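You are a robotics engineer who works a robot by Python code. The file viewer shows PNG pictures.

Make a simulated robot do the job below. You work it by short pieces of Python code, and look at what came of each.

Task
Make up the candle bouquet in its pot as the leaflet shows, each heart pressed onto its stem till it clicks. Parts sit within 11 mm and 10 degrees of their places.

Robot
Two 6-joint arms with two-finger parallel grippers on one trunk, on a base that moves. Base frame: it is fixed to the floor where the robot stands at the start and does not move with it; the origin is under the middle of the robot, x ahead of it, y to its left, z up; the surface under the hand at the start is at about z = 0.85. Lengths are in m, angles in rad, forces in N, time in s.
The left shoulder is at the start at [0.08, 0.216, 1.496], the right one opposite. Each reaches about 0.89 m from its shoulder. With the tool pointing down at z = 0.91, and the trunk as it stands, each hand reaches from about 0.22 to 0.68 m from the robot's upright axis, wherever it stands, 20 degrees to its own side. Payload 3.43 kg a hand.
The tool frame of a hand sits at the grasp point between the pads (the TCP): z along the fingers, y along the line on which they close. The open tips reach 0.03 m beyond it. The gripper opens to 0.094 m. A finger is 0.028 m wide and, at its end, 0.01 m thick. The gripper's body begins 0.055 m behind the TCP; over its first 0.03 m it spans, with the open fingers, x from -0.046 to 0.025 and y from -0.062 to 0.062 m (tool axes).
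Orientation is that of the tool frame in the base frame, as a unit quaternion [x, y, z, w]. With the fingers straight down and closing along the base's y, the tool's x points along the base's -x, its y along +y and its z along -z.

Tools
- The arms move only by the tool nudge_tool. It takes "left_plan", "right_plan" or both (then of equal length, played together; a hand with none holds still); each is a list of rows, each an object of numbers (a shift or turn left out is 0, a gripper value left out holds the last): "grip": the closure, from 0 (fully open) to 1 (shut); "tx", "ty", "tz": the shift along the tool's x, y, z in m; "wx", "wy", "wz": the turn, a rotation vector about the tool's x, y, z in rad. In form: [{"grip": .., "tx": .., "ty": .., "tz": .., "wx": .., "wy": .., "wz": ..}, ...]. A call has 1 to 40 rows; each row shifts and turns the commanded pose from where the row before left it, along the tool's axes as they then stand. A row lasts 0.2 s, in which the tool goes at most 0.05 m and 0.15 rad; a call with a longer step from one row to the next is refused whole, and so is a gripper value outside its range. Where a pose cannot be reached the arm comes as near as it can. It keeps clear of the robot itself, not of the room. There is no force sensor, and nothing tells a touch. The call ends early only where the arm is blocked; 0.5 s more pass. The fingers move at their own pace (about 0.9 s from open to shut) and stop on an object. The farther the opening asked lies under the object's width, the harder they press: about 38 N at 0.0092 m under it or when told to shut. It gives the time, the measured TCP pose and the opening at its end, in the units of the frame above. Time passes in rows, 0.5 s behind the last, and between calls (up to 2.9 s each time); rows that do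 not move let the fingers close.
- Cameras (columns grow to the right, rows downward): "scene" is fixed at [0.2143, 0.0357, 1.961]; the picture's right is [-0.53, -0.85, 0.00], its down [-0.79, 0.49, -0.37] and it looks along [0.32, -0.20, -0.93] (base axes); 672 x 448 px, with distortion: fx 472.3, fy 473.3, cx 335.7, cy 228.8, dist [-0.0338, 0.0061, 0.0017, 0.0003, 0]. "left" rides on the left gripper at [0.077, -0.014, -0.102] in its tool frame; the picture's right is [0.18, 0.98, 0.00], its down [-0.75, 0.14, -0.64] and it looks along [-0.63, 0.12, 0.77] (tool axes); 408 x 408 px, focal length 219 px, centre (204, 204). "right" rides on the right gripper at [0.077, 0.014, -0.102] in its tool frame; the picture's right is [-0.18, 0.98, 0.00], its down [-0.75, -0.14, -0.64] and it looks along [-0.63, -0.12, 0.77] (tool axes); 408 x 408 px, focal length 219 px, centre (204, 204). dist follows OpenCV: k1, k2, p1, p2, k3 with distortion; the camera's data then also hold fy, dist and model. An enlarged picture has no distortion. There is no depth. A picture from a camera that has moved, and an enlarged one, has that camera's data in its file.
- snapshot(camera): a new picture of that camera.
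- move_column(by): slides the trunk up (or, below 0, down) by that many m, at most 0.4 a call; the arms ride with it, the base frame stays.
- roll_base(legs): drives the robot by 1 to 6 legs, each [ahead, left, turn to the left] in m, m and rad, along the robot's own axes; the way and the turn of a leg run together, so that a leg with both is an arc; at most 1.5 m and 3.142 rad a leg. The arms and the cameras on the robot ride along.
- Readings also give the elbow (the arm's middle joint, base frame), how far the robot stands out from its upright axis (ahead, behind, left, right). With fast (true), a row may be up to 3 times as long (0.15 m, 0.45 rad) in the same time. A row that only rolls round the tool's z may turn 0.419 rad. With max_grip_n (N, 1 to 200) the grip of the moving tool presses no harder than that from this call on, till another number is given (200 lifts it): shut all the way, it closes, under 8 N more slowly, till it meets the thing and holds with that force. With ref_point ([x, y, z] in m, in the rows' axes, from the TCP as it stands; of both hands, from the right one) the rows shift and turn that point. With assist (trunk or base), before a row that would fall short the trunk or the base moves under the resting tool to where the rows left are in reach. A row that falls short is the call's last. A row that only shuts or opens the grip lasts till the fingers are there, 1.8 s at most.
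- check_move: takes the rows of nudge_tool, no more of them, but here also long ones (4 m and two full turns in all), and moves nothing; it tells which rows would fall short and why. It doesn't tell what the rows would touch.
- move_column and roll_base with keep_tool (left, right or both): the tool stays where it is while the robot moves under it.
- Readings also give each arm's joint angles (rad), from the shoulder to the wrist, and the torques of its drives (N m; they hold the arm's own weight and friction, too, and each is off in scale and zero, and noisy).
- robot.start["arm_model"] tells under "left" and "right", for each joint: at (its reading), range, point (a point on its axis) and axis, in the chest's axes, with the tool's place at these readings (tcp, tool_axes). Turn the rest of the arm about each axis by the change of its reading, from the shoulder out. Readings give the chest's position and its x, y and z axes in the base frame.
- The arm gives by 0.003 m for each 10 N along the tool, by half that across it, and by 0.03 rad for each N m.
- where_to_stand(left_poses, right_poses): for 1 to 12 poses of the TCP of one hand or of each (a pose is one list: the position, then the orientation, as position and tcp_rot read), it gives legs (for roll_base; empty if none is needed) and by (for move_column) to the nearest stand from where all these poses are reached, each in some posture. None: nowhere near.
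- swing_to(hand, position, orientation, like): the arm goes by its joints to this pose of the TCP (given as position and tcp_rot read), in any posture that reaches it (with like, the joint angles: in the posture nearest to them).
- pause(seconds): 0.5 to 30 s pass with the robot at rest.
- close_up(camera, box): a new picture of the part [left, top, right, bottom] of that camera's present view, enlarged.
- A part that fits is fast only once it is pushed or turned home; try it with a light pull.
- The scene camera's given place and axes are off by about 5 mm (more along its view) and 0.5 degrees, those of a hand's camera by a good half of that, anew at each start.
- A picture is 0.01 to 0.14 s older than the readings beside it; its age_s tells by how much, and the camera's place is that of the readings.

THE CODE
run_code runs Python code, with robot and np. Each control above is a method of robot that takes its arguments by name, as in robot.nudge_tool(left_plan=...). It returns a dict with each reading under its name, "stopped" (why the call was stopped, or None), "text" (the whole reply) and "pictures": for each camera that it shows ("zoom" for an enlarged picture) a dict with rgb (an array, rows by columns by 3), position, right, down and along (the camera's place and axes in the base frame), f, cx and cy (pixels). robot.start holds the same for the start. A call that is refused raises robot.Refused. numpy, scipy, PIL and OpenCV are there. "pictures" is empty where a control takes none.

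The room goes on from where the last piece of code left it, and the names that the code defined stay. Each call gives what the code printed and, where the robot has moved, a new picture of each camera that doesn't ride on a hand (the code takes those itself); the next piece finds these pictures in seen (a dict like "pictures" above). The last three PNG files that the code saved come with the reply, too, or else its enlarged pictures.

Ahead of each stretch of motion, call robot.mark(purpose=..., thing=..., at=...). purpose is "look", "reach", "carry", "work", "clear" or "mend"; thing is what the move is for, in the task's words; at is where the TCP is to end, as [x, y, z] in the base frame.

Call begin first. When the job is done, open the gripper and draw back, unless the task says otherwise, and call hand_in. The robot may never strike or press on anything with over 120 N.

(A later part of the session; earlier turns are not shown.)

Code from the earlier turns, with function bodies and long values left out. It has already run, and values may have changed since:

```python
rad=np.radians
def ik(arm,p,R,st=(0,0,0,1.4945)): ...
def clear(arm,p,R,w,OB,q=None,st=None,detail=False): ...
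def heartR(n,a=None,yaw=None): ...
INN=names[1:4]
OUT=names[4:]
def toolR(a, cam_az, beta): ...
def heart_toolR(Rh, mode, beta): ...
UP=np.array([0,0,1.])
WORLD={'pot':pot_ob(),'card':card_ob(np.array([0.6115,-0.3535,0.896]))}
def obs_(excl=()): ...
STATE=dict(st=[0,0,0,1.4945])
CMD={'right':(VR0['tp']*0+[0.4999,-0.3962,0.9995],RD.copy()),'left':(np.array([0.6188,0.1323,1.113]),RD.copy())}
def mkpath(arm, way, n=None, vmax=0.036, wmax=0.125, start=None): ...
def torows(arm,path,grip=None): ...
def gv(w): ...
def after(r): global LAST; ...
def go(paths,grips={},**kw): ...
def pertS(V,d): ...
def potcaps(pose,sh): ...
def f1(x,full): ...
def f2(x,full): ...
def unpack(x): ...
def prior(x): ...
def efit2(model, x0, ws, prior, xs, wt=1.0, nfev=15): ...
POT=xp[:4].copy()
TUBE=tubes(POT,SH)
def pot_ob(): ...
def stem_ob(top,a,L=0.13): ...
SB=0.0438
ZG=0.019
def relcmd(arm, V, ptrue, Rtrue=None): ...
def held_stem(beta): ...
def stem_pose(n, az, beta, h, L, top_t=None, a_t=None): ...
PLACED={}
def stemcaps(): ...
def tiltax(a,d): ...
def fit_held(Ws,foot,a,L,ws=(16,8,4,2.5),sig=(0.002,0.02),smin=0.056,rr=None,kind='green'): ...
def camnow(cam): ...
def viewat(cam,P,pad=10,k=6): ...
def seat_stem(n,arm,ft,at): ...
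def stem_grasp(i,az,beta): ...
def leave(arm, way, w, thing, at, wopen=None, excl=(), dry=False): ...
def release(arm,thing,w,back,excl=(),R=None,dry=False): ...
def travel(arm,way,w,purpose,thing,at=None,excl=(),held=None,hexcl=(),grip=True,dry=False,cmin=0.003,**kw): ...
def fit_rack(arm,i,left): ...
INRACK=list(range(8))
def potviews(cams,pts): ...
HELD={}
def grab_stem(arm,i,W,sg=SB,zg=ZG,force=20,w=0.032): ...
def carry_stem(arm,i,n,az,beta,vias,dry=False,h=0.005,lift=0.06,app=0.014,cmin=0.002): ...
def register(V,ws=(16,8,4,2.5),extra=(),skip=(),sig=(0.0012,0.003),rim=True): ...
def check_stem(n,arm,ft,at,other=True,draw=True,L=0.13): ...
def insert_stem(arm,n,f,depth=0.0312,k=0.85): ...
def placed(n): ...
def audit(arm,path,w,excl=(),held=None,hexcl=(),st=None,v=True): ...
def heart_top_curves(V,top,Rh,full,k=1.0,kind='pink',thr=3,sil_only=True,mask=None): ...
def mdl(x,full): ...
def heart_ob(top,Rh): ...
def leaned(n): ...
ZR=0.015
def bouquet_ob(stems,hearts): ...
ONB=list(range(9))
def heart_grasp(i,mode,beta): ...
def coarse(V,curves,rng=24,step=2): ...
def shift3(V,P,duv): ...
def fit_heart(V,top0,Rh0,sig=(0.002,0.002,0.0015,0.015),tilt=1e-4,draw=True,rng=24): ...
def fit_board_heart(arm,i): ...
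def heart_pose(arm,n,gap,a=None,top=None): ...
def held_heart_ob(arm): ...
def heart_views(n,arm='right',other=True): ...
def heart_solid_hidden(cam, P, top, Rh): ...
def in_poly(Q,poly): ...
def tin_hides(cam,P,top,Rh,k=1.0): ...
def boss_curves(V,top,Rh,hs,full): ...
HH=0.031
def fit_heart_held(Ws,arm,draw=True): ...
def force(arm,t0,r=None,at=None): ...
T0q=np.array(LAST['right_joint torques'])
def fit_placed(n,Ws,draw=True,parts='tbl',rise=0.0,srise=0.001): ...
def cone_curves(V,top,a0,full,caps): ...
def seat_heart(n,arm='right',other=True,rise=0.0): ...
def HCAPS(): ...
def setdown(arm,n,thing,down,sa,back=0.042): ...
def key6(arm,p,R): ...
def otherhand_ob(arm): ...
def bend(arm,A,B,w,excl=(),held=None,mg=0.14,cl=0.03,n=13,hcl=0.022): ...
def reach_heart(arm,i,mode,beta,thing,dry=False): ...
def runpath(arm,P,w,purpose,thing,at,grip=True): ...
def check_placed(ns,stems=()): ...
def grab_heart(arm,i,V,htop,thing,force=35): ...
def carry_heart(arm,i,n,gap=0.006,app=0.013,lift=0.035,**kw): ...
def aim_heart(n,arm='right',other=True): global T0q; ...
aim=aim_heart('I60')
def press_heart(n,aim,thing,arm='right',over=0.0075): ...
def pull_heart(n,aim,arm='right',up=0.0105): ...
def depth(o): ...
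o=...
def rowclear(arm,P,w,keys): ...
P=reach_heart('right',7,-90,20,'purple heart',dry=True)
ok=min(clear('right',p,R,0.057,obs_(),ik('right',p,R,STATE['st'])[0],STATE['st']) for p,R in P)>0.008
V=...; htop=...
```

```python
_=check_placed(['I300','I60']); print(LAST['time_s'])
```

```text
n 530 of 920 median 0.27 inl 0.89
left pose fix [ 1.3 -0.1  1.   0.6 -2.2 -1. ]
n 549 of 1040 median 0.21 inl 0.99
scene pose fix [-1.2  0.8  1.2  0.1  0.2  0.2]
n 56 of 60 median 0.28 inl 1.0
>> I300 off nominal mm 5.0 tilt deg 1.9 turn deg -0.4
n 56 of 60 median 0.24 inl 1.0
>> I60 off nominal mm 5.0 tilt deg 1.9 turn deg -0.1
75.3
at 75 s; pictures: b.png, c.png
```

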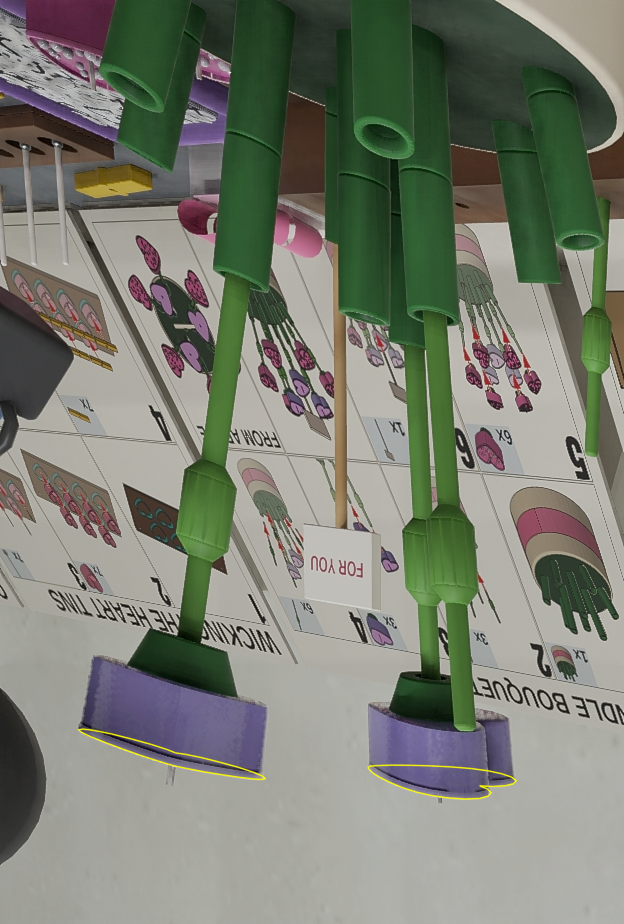

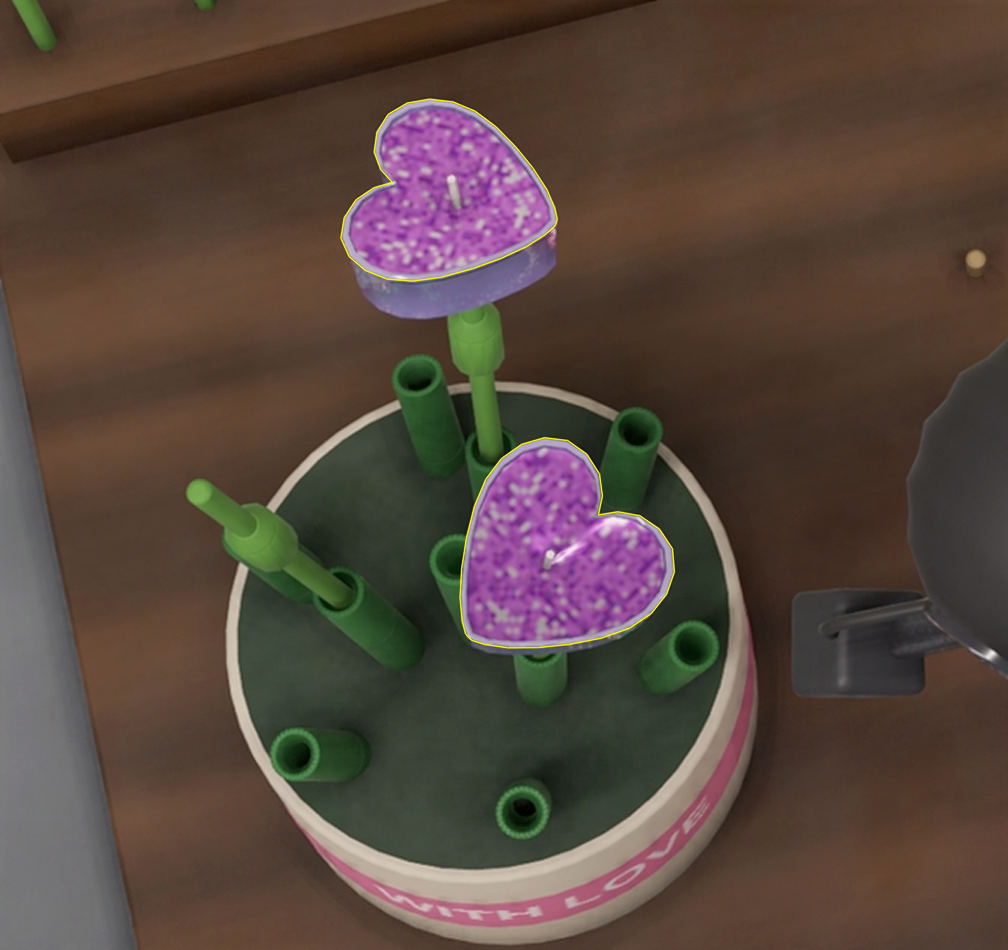

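```python
grab_heart('right',7,V,htop,'purple heart')
P,at_=carry_heart('right',7,'I180'); print(np.array([np.r_[p,ik('right',p,R,STATE['st'])[0]] for p,R in P]).round(2)); rowclear('right',P,0.043,['hI300','hI60'])
```

```text
right: 4 rows, margin 0.17 at 0 (end 0.27), clear 4 mm bh7 at 3, joint step 0.04
right t 78.0 at [0.38, -0.1901, 0.9065] err mm [-1.3 -0.   1.8] mrad [2. 8. 3.] grip 0.0419 chest z 1.4952
bend cost 4.36 [-0.01 -0.07  0.07  0.05 -0.35  0.06  0.07 -0.03  0.18  0.2  -0.74  0.03]
right: 30 rows, margin 0.11 at 25 (end 0.15), clear 19 mm bh4 at 0.5, joint step 0.13
 held: 25 26 28 31 37 40 44 49 55 62 69 76 82 88 95 102 109 110 110 103 97 91 86 80 75 70 65 60 56 50 43 36 31 27 24 23 20 19 20 20 22 22 22 22 22 22 21 20 20 21 24 28 24 21 19 15 12 9sI180 6sI180
[[ 0.38 -0.19  0.91 -0.5   0.2   0.    1.35 -0.28 -1.76  2.18]
 [ 0.38 -0.19  0.93 -0.5   0.2   0.    1.42 -0.29 -1.82  2.16]
 [ 0.39 -0.19  0.95 -0.5   0.18  0.    1.51 -0.28 -1.85  2.04]
 [ 0.39 -0.19  0.97 -0.5   0.17  0.    1.58 -0.28 -1.86  1.91]
 [ 0.39 -0.18  0.99 -0.49  0.17  0.    1.65 -0.27 -1.87  1.78]
 [ 0.4  -0.18  1.   -0.49  0.16  0.    1.71 -0.26 -1.87  1.66]
 [ 0.41 -0.17  1.02 -0.49  0.17  0.    1.76 -0.25 -1.88  1.54]
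 [ 0.41 -0.17  1.04 -0.49  0.17  0.    1.8  -0.23 -1.88  1.42]
 [ 0.42 -0.16  1.05 -0.5   0.18  0.    1.84 -0.22 -1.89  1.3 ]
 [ 0.43 -0.16  1.07 -0.5   0.2   0.    1.87 -0.21 -1.89  1.19]
 [ 0.43 -0.15  1.08 -0.5   0.22  0.    1.89 -0.2  -1.89  1.07]
 [ 0.44 -0.14  1.1  -0.51  0.24  0.    1.91 -0.18 -1.89  0.96]
 [ 0.45 -0.13  1.11 -0.51  0.26  0.    1.92 -0.17 -1.89  0.84]
 [ 0.46 -0.12  1.13 -0.52  0.29  0.    1.93 -0.15 -1.89  0.73]
 [ 0.46 -0.11  1.14 -0.53  0.31  0.    1.92 -0.14 -1.89  0.62]
 [ 0.47 -0.1   1.15 -0.54  0.34  0.    1.92 -0.13 -1.89  0.51]
 [ 0.48 -0.09  1.16 -0.54  0.37  0.    1.9  -0.11 -1.89  0.4 ]
 [ 0.48 -0.08  1.17 -0.55  0.41  0.    1.88 -0.1  -1.89  0.3 ]
 [ 0.49 -0.07  1.18 -0.56  0.44  0.    1.85 -0.08 -1.89  0.19]
 [ 0.5  -0.06  1.18 -0.58  0.47  0.    1.82 -0.07 -1.89  0.08]
 [ 0.5  -0.04  1.19 -0.59  0.51  0.    1.78 -0.05 -1.89 -0.02]
 [ 0.51 -0.03  1.19 -0.6   0.54  0.    1.74 -0.03 -1.89 -0.12]
 [ 0.51 -0.02  1.19 -0.61  0.57  0.    1.68 -0.01 -1.89 -0.23]
 [ 0.51 -0.    1.19 -0.62  0.61  0.    1.62  0.01 -1.9  -0.32]
 [ 0.51  0.01  1.19 -0.63  0.64  0.    1.55  0.04 -1.9  -0.42]
 [ 0.51  0.02  1.18 -0.64  0.67  0.    1.48  0.07 -1.9  -0.52]
 [ 0.51  0.03  1.17 -0.65  0.71  0.    1.39  0.1  -1.9  -0.61]
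 [ 0.51  0.04  1.17 -0.65  0.74  0.    1.31  0.12 -1.89 -0.69]
 [ 0.51  0.05  1.16 -0.66  0.75  0.    1.27  0.14 -1.87 -0.73]
 [ 0.51  0.05  1.15 -0.66  0.74  0.    1.26  0.13 -1.86 -0.74]]
{'hI300': [40, 40, 48, 32, 24, 29, 39, 48, 54, 62, 57, 56, 59, 50, 44, 40, 32, 27, 27, 28, 31, 33, 35, 37, 39, 40, 42, 45, 45, 43], 'hI60': [65, 70, 80, 86, 94, 101, 102, 99, 95, 90, 86, 84, 71, 59, 46, 34, 28, 30, 34, 37, 39, 38, 34, 31, 31, 27, 27, 34, 38, 35]}
at 78 s; pictures: scene
```

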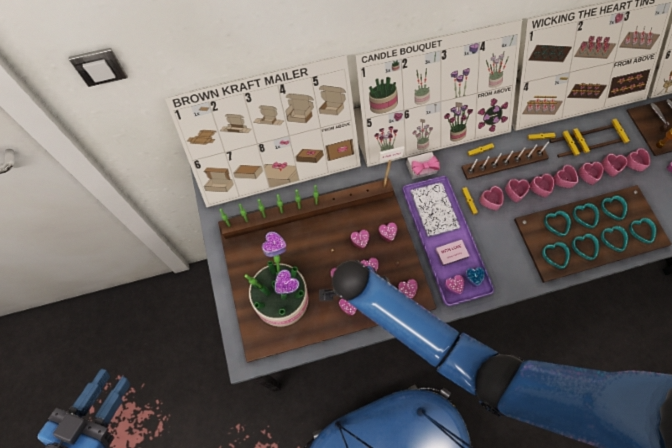

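```python
runpath('right',P,0,'carry','purple heart',at_,grip=False); WORLD.pop('bh7'); ONB.remove(7)
aim=aim_heart('I180')
```

```text
right t 84.5 at [0.5131, 0.0476, 1.1514] err mm [-0.1 -0.3  0.9] mrad [ 9. -1. -3.] grip 0.0419 chest z 1.4951
n 326 of 1040 median 0.43 inl 0.93
right pose fix [-0.2  0.4 -0.6 -0.2  1.6  2.2]
n 535 of 920 median 0.27 inl 0.89
left pose fix [ 1.3 -0.2  1.   0.6 -2.2 -1.1]
n 51 of 168 median 0.12 inl 1.0
held heart fix [-1.2 -0.4  0.4 -3.6  3.5] sd [0.3 0.6 0.1 8.6 7. ]
n 240 of 496 median 0.34 inl 0.98
I180 top above mouth 99.7 side [ 0.83  4.1  -0.51] lean deg 2.06 sd [0.06 0.12 0.1  1.04 2.03]
stem top moved [-0.  -0.  -0.2]
>> gap 7.5 side [-2.12  0.9  -0.05] angle [-0.37 -0.26  0.05] turn -0.1
at 84 s; pictures: scene, a.png, b.png
```

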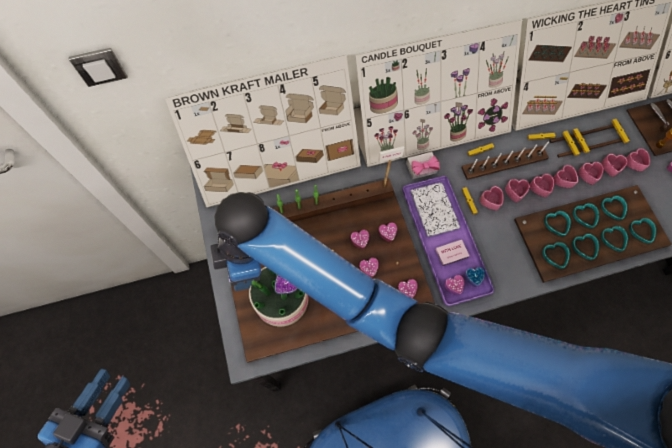

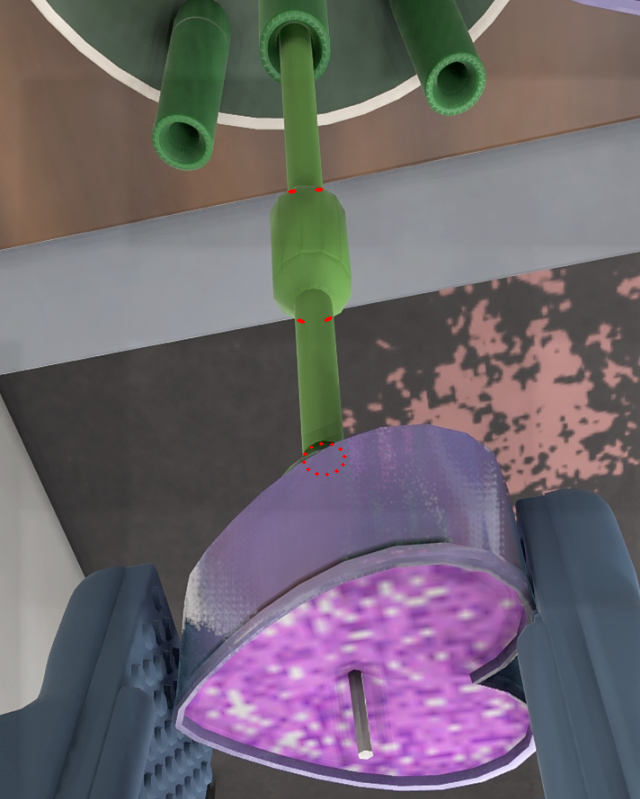

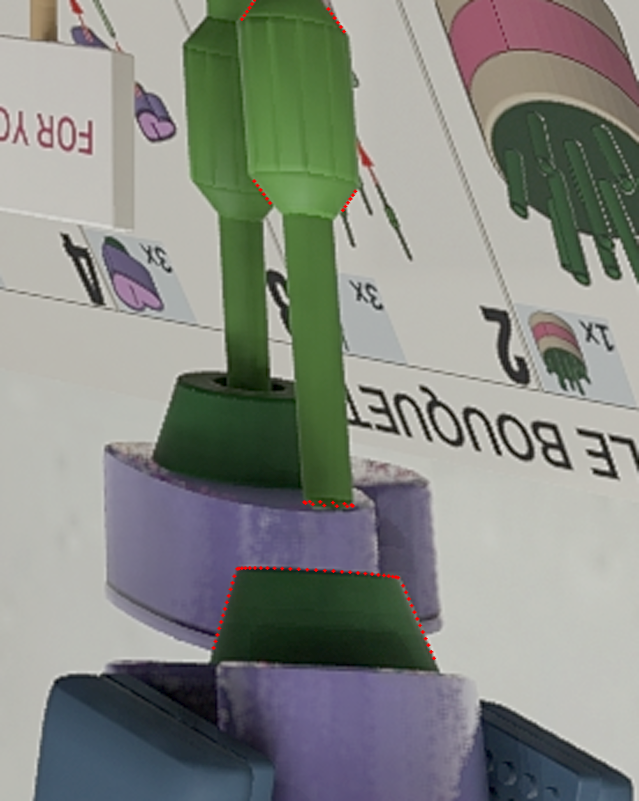

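```python
o=press_heart('I180',aim,'purple heart')
if depth(o)>0.0101: o=pull_heart('I180',aim)
```

```text
right t 86.1 at [0.5135, 0.0428, 1.1338] err mm [-0.2  1.   8.4] mrad [13. -9. -4.] grip 0.0419 chest z 1.4956
force [ -1.2  -1.2 -11.4] along 11.5
n 320 of 1040 median 0.5 inl 0.92
right pose fix [ 0.2  1.9 -0.2  0.4  1.5  1.5]
n 523 of 920 median 0.28 inl 0.88
left pose fix [ 1.7 -0.6  0.4  0.1  1.7 -1.2]
n 26 of 168 median 0.12 inl 0.96
held heart fix [-0.2 -0.1  0.3  0.2 -0.1] sd [0.3 0.7 0.1 9.5 7.6]
n 195 of 400 median 0.37 inl 0.98
I180 top above mouth 99.0 side [ 0.8   2.42 -0.31] lean deg 1.31 sd [0.09 0.17 0.14 1.24 2.79]
>> boss below tip mm 10.27 side [-0.14  0.06 -0.  ] boss above mouth 88.74 angle [ 0.16  0.21 -0.03]
right t 87.7 at [0.5147, 0.0429, 1.1374] err mm [ 0.6 -0.5  1.6] mrad [ 6. -4. -4.] grip 0.0419 chest z 1.4949
force [-2.9 -1.6  1.3]
n 336 of 1040 median 0.47 inl 0.88
right pose fix [ 0.1  0.6 -0.9 -0.1  1.5  0.8]
n 521 of 920 median 0.27 inl 0.91
left pose fix [ 1.1 -0.6  1.4  0.1 -0.9  0.4]
n 31 of 168 median 0.17 inl 1.0
held heart fix [-0.1  0.   0.1  0.6 -0.3] sd [0.3 0.7 0.1 9.3 7.7]
n 192 of 400 median 0.43 inl 0.97
I180 top above mouth 102.7 side [ 0.86  2.24 -0.29] lean deg 1.34 sd [0.1  0.19 0.16 1.25 2.98]
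>> boss below tip mm 10.28 side [-0.05  0.14 -0.02] boss above mouth 92.43 angle [ 0.46  0.02 -0.02]
at 88 s; pictures: scene, a.png, b.png
```

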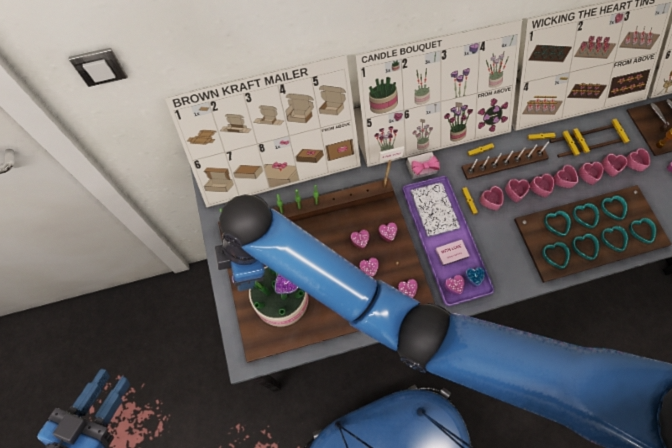

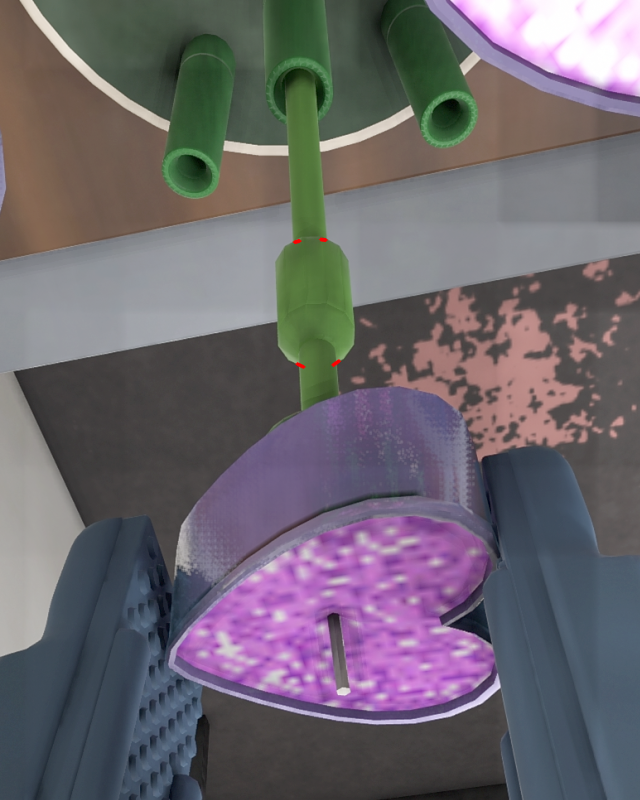

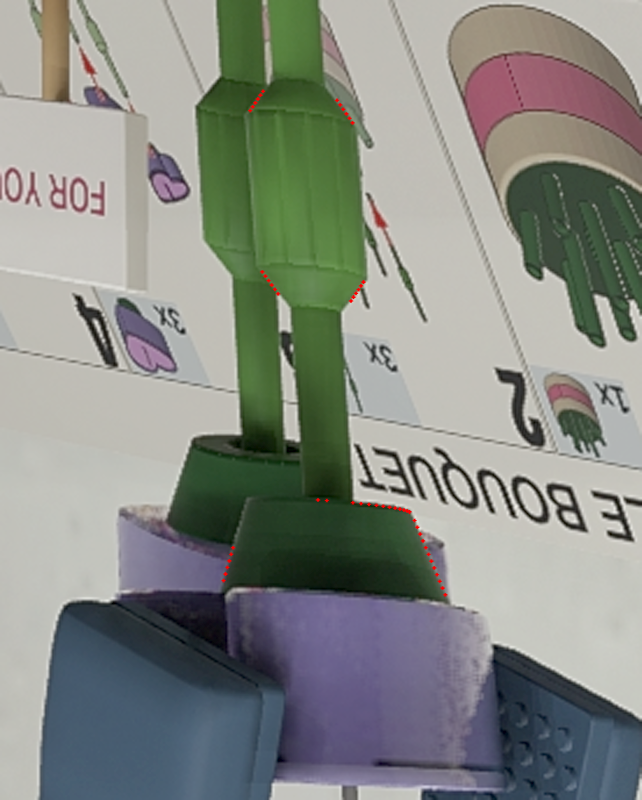

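```python
setdown('right','I180','purple heart',0.0048,aim[2],back=0.036)
st0=STATE['st']
def best_dz(arm,poses,dzs=(0,-0.04,-0.08,-0.12,-0.16),need=0.12):
    bm=(-9,0)
    for dz in dzs:
        m=min(ik(arm,p,R,(*st0[:3],st0[3]+dz))[1] for p,R in poses)
        if min(m,need)>min(bm[0],need): bm=(m,dz)
    return bm
def minclear(arm,poses,w,OB,dz=0):
    st=(*st0[:3],st0[3]+dz); return min(clear(arm,p,R,w,OB,ik(arm,p,R,st)[0],st) for p,R in poses)
for n in OUT:
    T,a=TUBE[n]; OB=np.r_[obs_(['leaf']),np.concatenate([stem_ob(*leaned(m)) for m in OUT if m!=n])]; OB=OB[np.linalg.norm(OB[:,:2]-POT[:2],axis=1)<0.3]
    for arm in ('left','right'):
      for sg in (SB,0.018):
        if sg!=SB and n not in ('O90','O150'): continue
        L=[]
        for b in (0,10,15,20,25,30,35,40):
            for az in range(0,360,10):
                R=toolR(a,rad(az),rad(b)); p=T+a*(0.1-sg)-R[:,2]*ZG; ps=[(p,R),(p+a*0.025,R),(p+a*0.048,R),(p-R[:,2]*0.045,R)]
                m,dz=best_dz(arm,ps,(0,-0.05,-0.1))
                if m<0.05: continue
                c=minclear(arm,ps,0.026,OB,dz)
                if c>0.004: L.append((min(m/0.12,c/0.012,1.5)+dz*2-abs(b-30)/200,'az%d b%d m%.2f dz%.2f c%d'%(az,b,m,dz,c*1000)))
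        L.sort(reverse=True); print(n,arm,sg,'|'.join(x[1] for x in L[:5]))
```

```text
right t 88.3 at [0.5127, 0.0424, 1.1335] err mm [-1.2 -0.3  2.5] mrad [ 8. -3. -3.] grip 0.0419 chest z 1.495
force [-2.5 -2.  -2.4]
right: 4 rows, margin 0.09 at 3 (end 0.09), clear 26 mm hI60 at 0, joint step 0.04
right t 90.3 at [0.5115, 0.0347, 1.1669] err mm [-0.4 -1.5  0.5] mrad [ 1. -0. -5.] grip 0.0565 chest z 1.4949
O90 left 0.0438 az70 b35 m0.09 dz0.00 c10|az80 b40 m0.10 dz0.00 c8|az70 b30 m0.07 dz0.00 c8|az80 b35 m0.09 dz0.00 c7|az80 b30 m0.07 dz0.00 c6
O90 left 0.018 az80 b40 m0.07 dz0.00 c8|az70 b40 m0.08 dz0.00 c6|az70 b35 m0.05 dz0.00 c6|az60 b25 m0.05 dz0.00 c6|az100 b35 m0.07 dz0.00 c5
O90 right 0.0438 az280 b35 m0.15 dz-0.10 c4|az280 b40 m0.12 dz-0.10 c4
O90 right 0.018 az190 b10 m0.17 dz0.00 c9|az200 b10 m0.18 dz0.00 c6|az180 b10 m0.16 dz-0.05 c6|az190 b15 m0.27 dz0.00 c5|az280 b30 m0.07 dz-0.10 c5
O30 left 0.0438 az220 b40 m0.16 dz0.00 c15|az200 b35 m0.22 dz0.00 c14|az200 b30 m0.16 dz0.00 c13|az210 b35 m0.17 dz0.00 c13|az210 b30 m0.13 dz0.00 c14
O30 right 0.0438 az290 b30 m0.18 dz0.00 c20|az280 b30 m0.23 dz0.00 c23|az270 b30 m0.29 dz0.00 c26|az260 b30 m0.34 dz0.00 c27|az250 b30 m0.40 dz0.00 c24
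O330 left 0.0438 az220 b35 m0.17 dz0.00 c17|az220 b40 m0.19 dz0.00 c17|az210 b30 m0.22 dz0.00 c14|az220 b30 m0.15 dz0.00 c17|az210 b35 m0.26 dz0.00 c14
O330 right 0.0438 az270 b30 m0.39 dz0.00 c20|az260 b30 m0.48 dz0.00 c22|az250 b30 m0.57 dz0.00 c25|az240 b30 m0.61 dz0.00 c23|az230 b30 m0.57 dz0.00 c20
O270 left 0.0438 az170 b30 m0.26 dz0.00 c20|az160 b30 m0.25 dz0.00 c23|az150 b30 m0.25 dz0.00 c26|az140 b30 m0.27 dz0.00 c27|az130 b30 m0.29 dz0.00 c24
O270 right 0.0438 az170 b30 m0.49 dz0.00 c20|az160 b30 m0.41 dz0.00 c23|az150 b30 m0.34 dz0.00 c26|az140 b30 m0.26 dz0.00 c27|az130 b30 m0.19 dz0.00 c24
O210 left 0.0438 az150 b30 m0.44 dz0.00 c20|az140 b30 m0.45 dz0.00 c22|az130 b30 m0.38 dz0.00 c24|az120 b30 m0.30 dz0.00 c22|az110 b30 m0.22 dz0.00 c20
O210 right 0.0438 az150 b30 m0.32 dz0.00 c20|az140 b30 m0.26 dz0.00 c22|az150 b35 m0.35 dz0.00 c19|az150 b25 m0.30 dz0.00 c20|az140 b25 m0.29 dz0.00 c22
O150 left 0.0438 az100 b40 m0.15 dz0.00 c13|az90 b40 m0.10 dz0.00 c15|az100 b35 m0.12 dz0.00 c7|az90 b35 m0.07 dz0.00 c14|az110 b40 m0.21 dz0.00 c4
O150 left 0.018 az110 b40 m0.16 dz0.00 c12|az110 b35 m0.12 dz0.00 c12|az120 b30 m0.11 dz0.00 c10|az120 b40 m0.22 dz0.00 c10|az120 b35 m0.17 dz0.00 c10
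O150 right 0.0438 
O150 right 0.018 az210 b15 m0.21 dz-0.05 c8|az200 b15 m0.17 dz-0.05 c8|az220 b15 m0.20 dz-0.05 c6|az270 b35 m0.26 dz-0.05 c4|az190 b15 m0.14 dz-0.10 c5
at 90 s; pictures: scene
```

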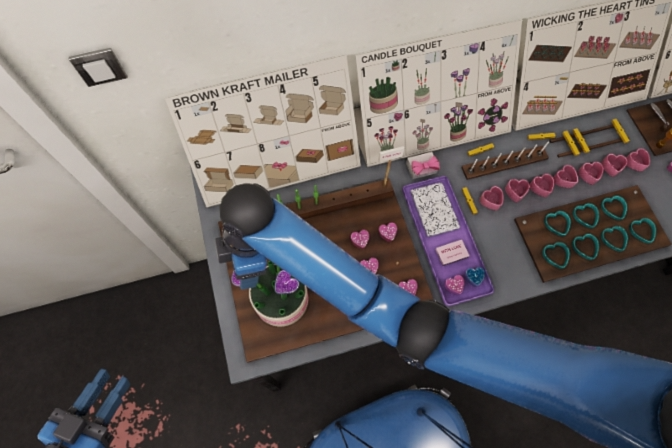

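```python
OBo=np.concatenate([stem_ob(*leaned(m)) for m in OUT])
for arm,idx in (('right',(5,4,3,2,1)),('left',(0,1,2))):
    for i in idx:
        gone=['rs%d'%j for j in range(9) if (j>=i if arm=='right' else j<=i)]
        OB=np.r_[obs_(gone),OBo]; L=[]
        for b in (20,25,30,35,40,45):
            Lb=[]
            for az in range(70,291,10):
                p,R=stem_grasp(i,az,b); ps=[(p,R),(p+UP*0.03,R),(p+UP*0.06,R),(p-R[:,2]*0.05,R)]
                for dz in (0,-0.04,-0.08,-0.12):
                    m=min(ik(arm,p_,R_,(*st0[:3],st0[3]+dz))[1] for p_,R_ in ps)
                    if m>0.1:
                        c=minclear(arm,ps,0.03,OB,dz); Lb.append((min(c,0.014)+dz*0.05,'b%d az%d m%.2f dz%.2f c%d'%(b,az,m,dz,c*1000))); break
            if Lb: L.append(max(Lb)[1])
        print(arm,i,' | '.join(L))
n='O90'; T,a=TUBE[n]; OB=obs_(['leaf'])
for b in (25,30,35,40,45,50):
    row=[]
    for az in range(50,111,10):
        R=toolR(a,rad(az),rad(b)); p=T+a*(0.1-SB)-R[:,2]*ZG; ps=[(p,R),(p+a*0.025,R),(p+a*0.048,R),(p-R[:,2]*0.045,R)]
        m,dz=best_dz('left',ps,(0.012,0,-0.04,-0.08)); row.append('%d:m%.2f/%.2f c%d'%(az,m,dz,minclear('left',ps,0.026,OB,dz)*1000 if m>0 else -99))
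    print(b,' '.join(row))
```

```text
right 5 b20 az230 m0.23 dz-0.04 c17 | b25 az220 m0.19 dz0.00 c13 | b30 az220 m0.33 dz0.00 c13 | b35 az220 m0.40 dz0.00 c12 | b40 az220 m0.44 dz0.00 c13 | b45 az220 m0.46 dz0.00 c13
right 4 b20 az230 m0.29 dz-0.08 c17 | b25 az220 m0.31 dz-0.04 c13 | b30 az230 m0.26 dz-0.04 c16 | b35 az220 m0.20 dz0.00 c12 | b40 az220 m0.29 dz0.00 c13 | b45 az220 m0.32 dz0.00 c13
right 3 b20 az230 m0.23 dz-0.12 c17 | b25 az230 m0.12 dz-0.08 c17 | b30 az220 m0.16 dz-0.04 c13 | b35 az220 m0.32 dz-0.04 c12 | b40 az230 m0.15 dz-0.04 c16 | b45 az230 m0.21 dz-0.04 c16
right 2 b25 az220 m0.24 dz-0.12 c13 | b30 az220 m0.14 dz-0.08 c13 | b35 az220 m0.34 dz-0.08 c12 | b40 az230 m0.23 dz-0.08 c16 | b45 az220 m0.19 dz-0.04 c13
right 1 b30 az210 m0.13 dz-0.12 c-4 | b35 az220 m0.25 dz-0.12 c12 | b40 az230 m0.18 dz-0.12 c16 | b45 az230 m0.30 dz-0.12 c16
left 0 b20 az140 m0.30 dz-0.04 c9 | b25 az110 m0.15 dz-0.08 c12 | b30 az140 m0.27 dz0.00 c9 | b35 az110 m0.25 dz-0.08 c12 | b40 az110 m0.24 dz-0.08 c12 | b45 az110 m0.20 dz-0.08 c12
left 1 b20 az110 m0.20 dz-0.08 c13 | b25 az120 m0.22 dz-0.04 c9 | b30 az130 m0.17 dz0.00 c7 | b35 az130 m0.28 dz0.00 c-1 | b40 az100 m0.33 dz-0.12 c8 | b45 az100 m0.28 dz-0.12 c14
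left 2 b20 az130 m0.29 dz-0.04 c8 | b25 az120 m0.29 dz-0.04 c1 | b30 az100 m0.13 dz-0.08 c8 | b35 az100 m0.15 dz-0.08 c4 | b40 az100 m0.13 dz-0.08 c2 | b45 az210 m0.27 dz-0.04 c-4
25 50:m-0.14/-0.08 c-99 60:m0.04/0.00 c9 70:m0.10/0.01 c7 80:m0.09/0.01 c1 90:m0.08/0.01 c-3 100:m0.09/0.01 c-7 110:m0.10/0.01 c-11
30 50:m-0.31/-0.08 c-99 60:m-0.03/-0.04 c-99 70:m0.12/0.01 c8 80:m0.10/0.01 c6 90:m0.10/0.01 c0 100:m0.11/0.01 c-5 110:m0.13/0.01 c-10
35 50:m-0.37/-0.08 c-99 60:m-0.12/-0.08 c-99 70:m0.14/0.01 c10 80:m0.12/0.01 c7 90:m0.12/0.01 c1 100:m0.14/0.01 c-6 110:m0.17/0.01 c-7
40 50:m-0.42/-0.08 c-99 60:m-0.09/-0.08 c-99 70:m0.06/0.00 c10 80:m0.14/0.01 c8 90:m0.14/0.01 c1 100:m0.17/0.01 c-9 110:m0.21/0.01 c-11
45 50:m-0.47/-0.08 c-99 60:m-0.33/-0.08 c-99 70:m0.02/-0.04 c10 80:m0.16/0.01 c9 90:m0.17/0.01 c1 100:m0.20/0.01 c-10 110:m0.25/0.01 c-16
50 50:m-0.52/-0.08 c-99 60:m-0.37/-0.08 c-99 70:m0.04/-0.04 c10 80:m0.18/0.01 c10 90:m0.19/0.01 c1 100:m0.24/0.01 c-10 110:m0.30/0.01 c-21
at 90 s; pictures: none, as the robot has not moved
```

```python
def reach_stem(arm,i,az,beta,w=0.030,**kw):
    pg,Rg=stem_grasp(i,az,beta); B=(pg-Rg[:,2]*0.068,Rg)
    P=mkpath(arm,bend(arm,CMD[arm],B,w,**kw)+[(*B,0.02),(pg-Rg[:,2]*0.045,Rg)]); audit(arm,P,[max(w,LAST[arm+'_grip_width'])]*3+[w]*(len(P)-3)); return P,pg
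for i in (5,4,3,2):
    gone=['rs%d'%j for j in range(9) if j>=i]; OB=np.r_[obs_(gone),np.concatenate([stem_ob(*leaned(m)) for m in ('O30','O330','O270')])]
    for b in (30,35,40,45):
        row=[]
        for az in (190,200,210,220,230):
            p,R=stem_grasp(i,az,b); ps=[(p,R),(p+UP*0.03,R),(p+UP*0.06,R),(p-R[:,2]*0.05,R)]; dz=-0.04 if i==2 else 0
            m=min(ik('right',p_,R_,(*st0[:3],st0[3]+dz))[1] for p_,R_ in ps); row.append('%d:m%.2f c%d'%(az,m,minclear('right',ps,0.03,OB,dz)*1000 if m>0 else -99))
        print(i,b,' '.join(row))
P,pg=reach_stem('right',5,220,30)
p,R=stem_grasp(2,210,40); Pt=mkpath('right',[(p+UP*0.15,R),(p,R)]); print(robot.check_move(right_plan=torows('right',Pt))['text'])
```

```text
5 30 190:m0.55 c9 200:m0.52 c7 210:m0.45 c9 220:m0.33 c13 230:m-0.30 c-99
5 35 190:m0.58 c9 200:m0.60 c7 210:m0.53 c9 220:m0.40 c12 230:m0.14 c11
5 40 190:m0.49 c9 200:m0.52 c7 210:m0.56 c9 220:m0.44 c13 230:m0.19 c6
5 45 190:m0.39 c9 200:m0.43 c7 210:m0.49 c9 220:m0.46 c13 230:m0.18 c3
4 30 190:m0.36 c9 200:m0.34 c7 210:m0.25 c9 220:m-0.31 c-99 230:m-0.36 c-99
4 35 190:m0.47 c9 200:m0.45 c7 210:m0.37 c9 220:m0.20 c12 230:m-0.34 c-99
4 40 190:m0.43 c9 200:m0.44 c7 210:m0.44 c9 220:m0.29 c13 230:m-0.33 c-99
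4 45 190:m0.34 c9 200:m0.36 c7 210:m0.41 c9 220:m0.32 c13 230:m-0.33 c-99
3 30 190:m-0.32 c-99 200:m-0.33 c-99 210:m-0.35 c-99 220:m-0.38 c-99 230:m-0.43 c-99
3 35 190:m0.18 c7 200:m0.16 c7 210:m-0.31 c-99 220:m-0.35 c-99 230:m-0.41 c-99
3 40 190:m0.31 c-1 200:m0.30 c7 210:m0.20 c9 220:m-0.32 c-99 230:m-0.39 c-99
3 45 190:m0.25 c-2 200:m0.26 c7 210:m0.28 c9 220:m-0.31 c-99 230:m-0.38 c-99
2 30 190:m-0.33 c-99 200:m-0.33 c-99 210:m-0.34 c-99 220:m-0.37 c-99 230:m-0.42 c-99
2 35 190:m0.17 c-24 200:m0.19 c-2 210:m0.07 c9 220:m-0.33 c-99 230:m-0.39 c-99
2 40 190:m0.33 c-22 200:m0.34 c-1 210:m0.28 c9 220:m-0.30 c-99 230:m-0.36 c-99
2 45 190:m0.35 c-22 200:m0.34 c-11 210:m0.36 c9 220:m0.19 c13 230:m-0.35 c-99
bend cost 1.0 [ 0.02 -0.02  0.12  0.11 -0.07 -0.   -0.   -0.01  0.07  0.01  0.02 -0.  ]
right: 13 rows, margin 0.08 at 1 (end 0.71), clear 13 mm rs5 at 12, joint step 0.11
right hand would fall short: row 13, 14 (row 13: the arm is stretched; short by 0.012 m and 0.0 rad; the last pose is in reach with the trunk moved by -0.15 m; with assist the robot looks for a place from which the rows are in reach)
at 90 s; pictures: scene
```

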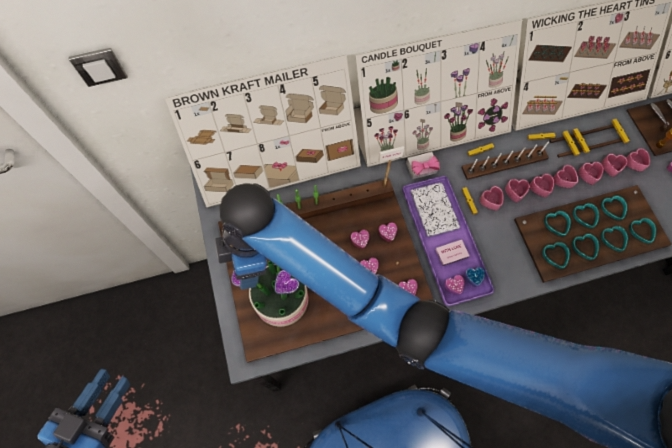

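```python
P,pg=reach_stem('right',5,218,32); rowclear('right',P,0.04,['hI300','hI60','hI180'])
runpath('right',P,0.03,'reach','stem',pg)
W=fit_rack('right',5,INRACK)
_=check_placed(INN)
```

```text
bend cost 1.01 [ 0.02 -0.02  0.12  0.1  -0.07 -0.   -0.   -0.02  0.06  0.01  0.02  0.  ]
right: 13 rows, margin 0.09 at 1 (end 0.75), clear 14 mm rs5 at 12, joint step 0.11
{'hI300': [34, 33, 40, 56, 77, 97, 117, 128, 143, 164, 184, 190, 190], 'hI60': [24, 22, 27, 24, 27, 33, 57, 80, 95, 113, 135, 141, 141], 'hI180': [13, 23, 39, 62, 87, 114, 139, 159, 176, 196, 214, 219, 219]}
right t 93.9 at [0.6321, -0.2102, 1.0015] err mm [-0.9  0.9  0.2] mrad [ 2.  4. -1.] grip 0.0298 chest z 1.4949
n 286 of 756 median 0.28 inl 0.99
pose fix [-0.8  2.3 -0.9 -2.1 -0.1  0.9]
n 530 of 920 median 0.24 inl 0.9
left pose fix [ 1.2 -0.4  1.3  0.  -0.8  0.3]
n 549 of 1040 median 0.21 inl 0.99
scene pose fix [-1.2  0.9  1.4  0.2  0.1  0.2]
n 56 of 60 median 0.28 inl 1.0
>> I180 off nominal mm 5.3 tilt deg 2.0 turn deg 0.1
n 56 of 60 median 0.26 inl 1.0
>> I60 off nominal mm 5.5 tilt deg 2.1 turn deg 0.0
n 56 of 60 median 0.29 inl 1.0
>> I300 off nominal mm 5.0 tilt deg 1.9 turn deg -0.7
at 94 s; pictures: scene, a.png, b.png, c.png
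```

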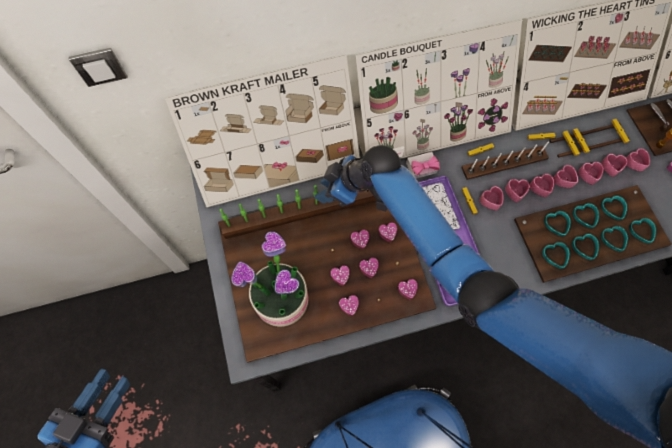

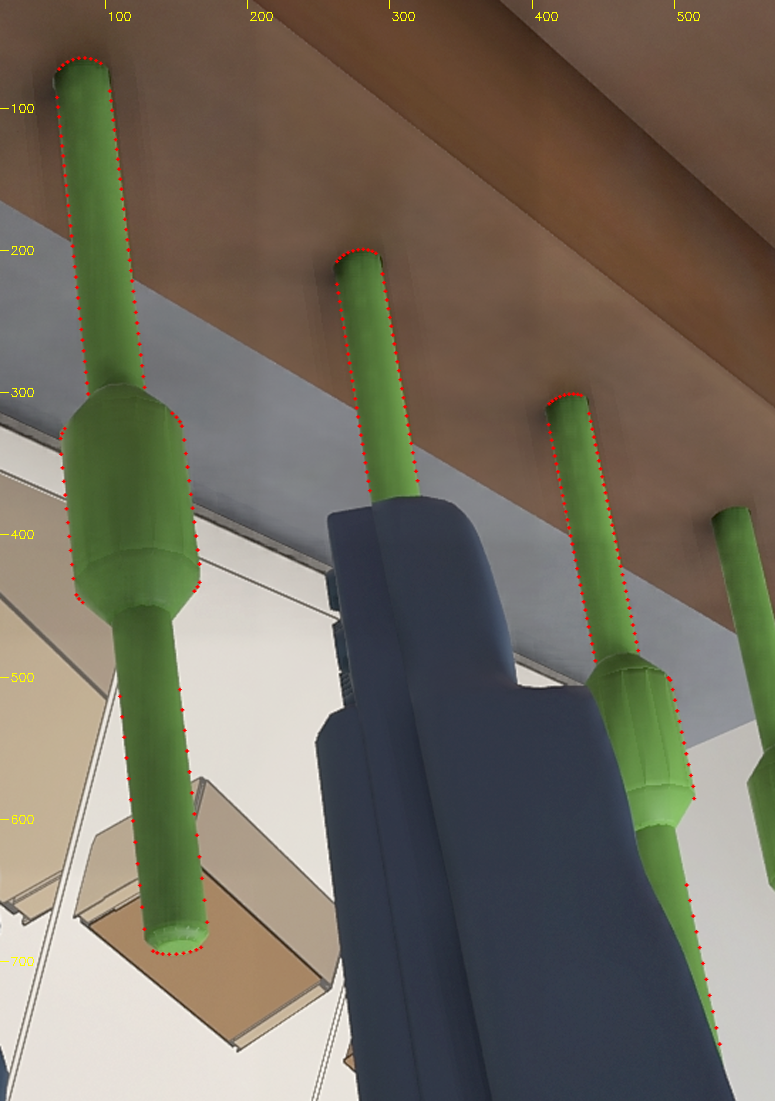

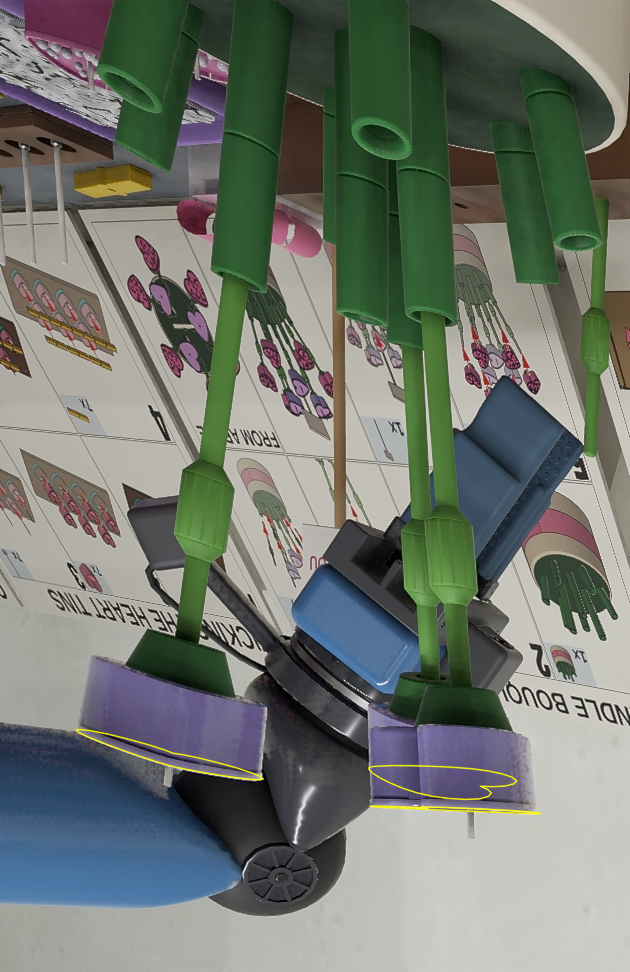

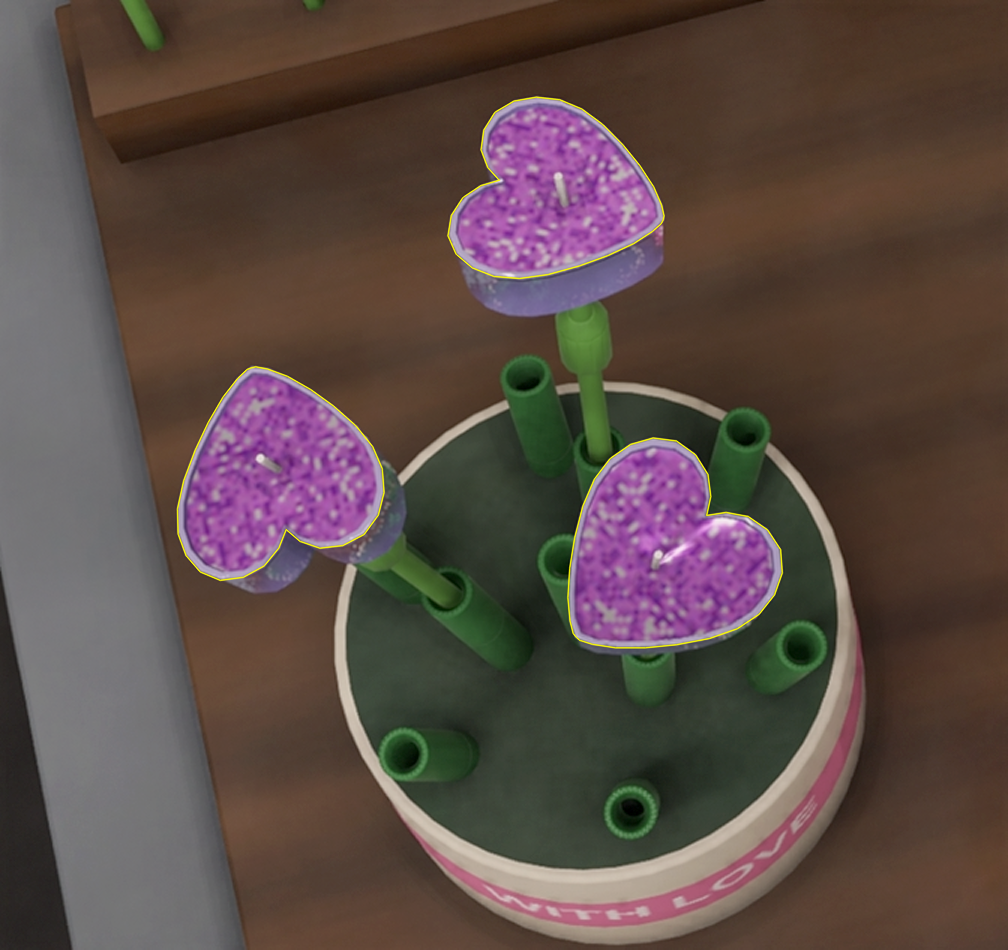

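```python
BIAS={'right':np.array([-0.0006,0.0008,0.0012]),'left':np.zeros(3)}
def carry_stem(arm,i,n,az,beta,h=0.0055,lift=0.055,app=0.013,**kw):
    top,at=HELD[arm]; p1,R1=stem_pose(n,rad(az),rad(beta),h,0.13,top,at); p1=p1-BIAS[arm]; p0,R0=CMD[arm]; aT=TUBE[n][1]; H=stem_ob(top,at)
    A=(p0+UP*(lift+0.008),R0); B=(p1+aT*app,R1)
    way=[(*A,0.016,0.02)]+bend(arm,A,B,0.012,excl=['rs%d'%i],held=H[::-1],**kw)+[(*B,0.008),(p1,R1,0,0.01)]
    P=mkpath(arm,way); m,c=audit(arm,P,0.012,excl=['rs%d'%i],held=H,hexcl=['rack']); return P,p1-aT*(h+0.03),m,c
def do_carry_stem(arm,i,n,plan,other=True):
    P,at_,m,c=plan; assert m>0.03 and c>0.004
    runpath(arm,P,0,'carry','stem',at_,grip=False); WORLD.pop('rs%d'%i); INRACK.remove(i)
    top,at=HELD[arm]; return check_stem(n,arm,top-at*0.1293,at,other=other)
r=grab_stem('right',5,W,w=0.03); assert 0.009<r['right_grip_width']<0.0125
plan=carry_stem('right',5,'O30',252,32); print(np.array([p for p,_ in plan[0]]))
```

```text
right: 4 rows, margin 0.38 at 3 (end 0.38), clear 13 mm rs4 at 3, joint step 0.13
right t 97.5 at [0.6511, -0.197, 0.9632] err mm [-1.2  1.3  1.1] mrad [ 1. -0.  0.] grip 0.0107 chest z 1.4959
bend cost 0.02 [-0.01 -0.01  0.01  0.01  0.    0.   -0.   -0.    0.    0.    0.    0.  ]
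right: 11 rows, margin 0.42 at 0 (end 0.44), clear 16 mm rs4 at 0, joint step 0.15
 held: 34 34 34 37 37 36 35 35 42 52 66 80 74 59 41 26 14 7pot 3pot 0pot -4pot
[[ 0.6523 -0.1983  0.97  ]
 [ 0.6523 -0.1983  0.988 ]
 [ 0.6523 -0.1983  1.0072]
 [ 0.645  -0.1945  1.0289]
 [ 0.6191 -0.1796  1.044 ]
 [ 0.5943 -0.1613  1.0561]
 [ 0.5711 -0.1412  1.0659]
 [ 0.5487 -0.1205  1.0748]
 [ 0.5299 -0.1038  1.0826]
 [ 0.5204 -0.0943  1.0809]
 [ 0.5199 -0.0923  1.074 ]]
at 97 s; pictures: scene
```

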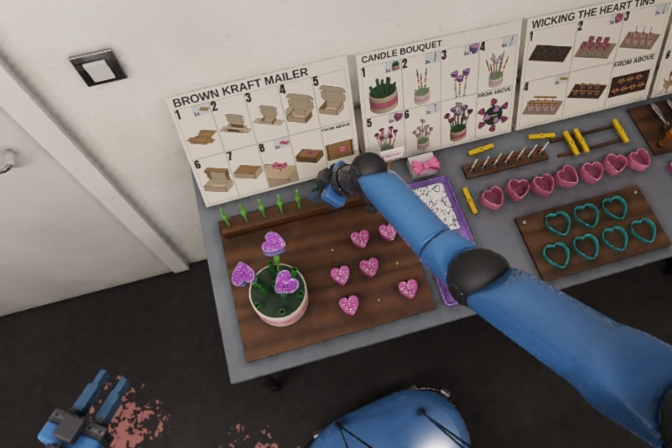

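```python
f,a,Ws=do_carry_stem('right',5,'O30',plan)
```

```text
right t 100.4 at [0.5212, -0.0924, 1.0744] err mm [ 1.3 -0.1  0.4] mrad [ 2.  3. -4.] grip 0.0107 chest z 1.4958
n 640 of 1040 median 0.4 inl 0.88
right pose fix [ 0.7  2.5  0.9  1.  -1.1  2.3]
n 520 of 920 median 0.26 inl 0.9
left pose fix [ 1.2 -0.5  1.4 -0.  -1.1 -0. ]
n 108 of 176 median 0.36 inl 1.0
foot above mm 5.7 side [0.37 1.38 0.38] angle [-0.21  0.15  0.06] sd [0.09 0.24 0.29 1.45 4.25] vs grip [ 0.08 -0.23 -0.11]
at 100 s; pictures: scene, a.png, b.png
```

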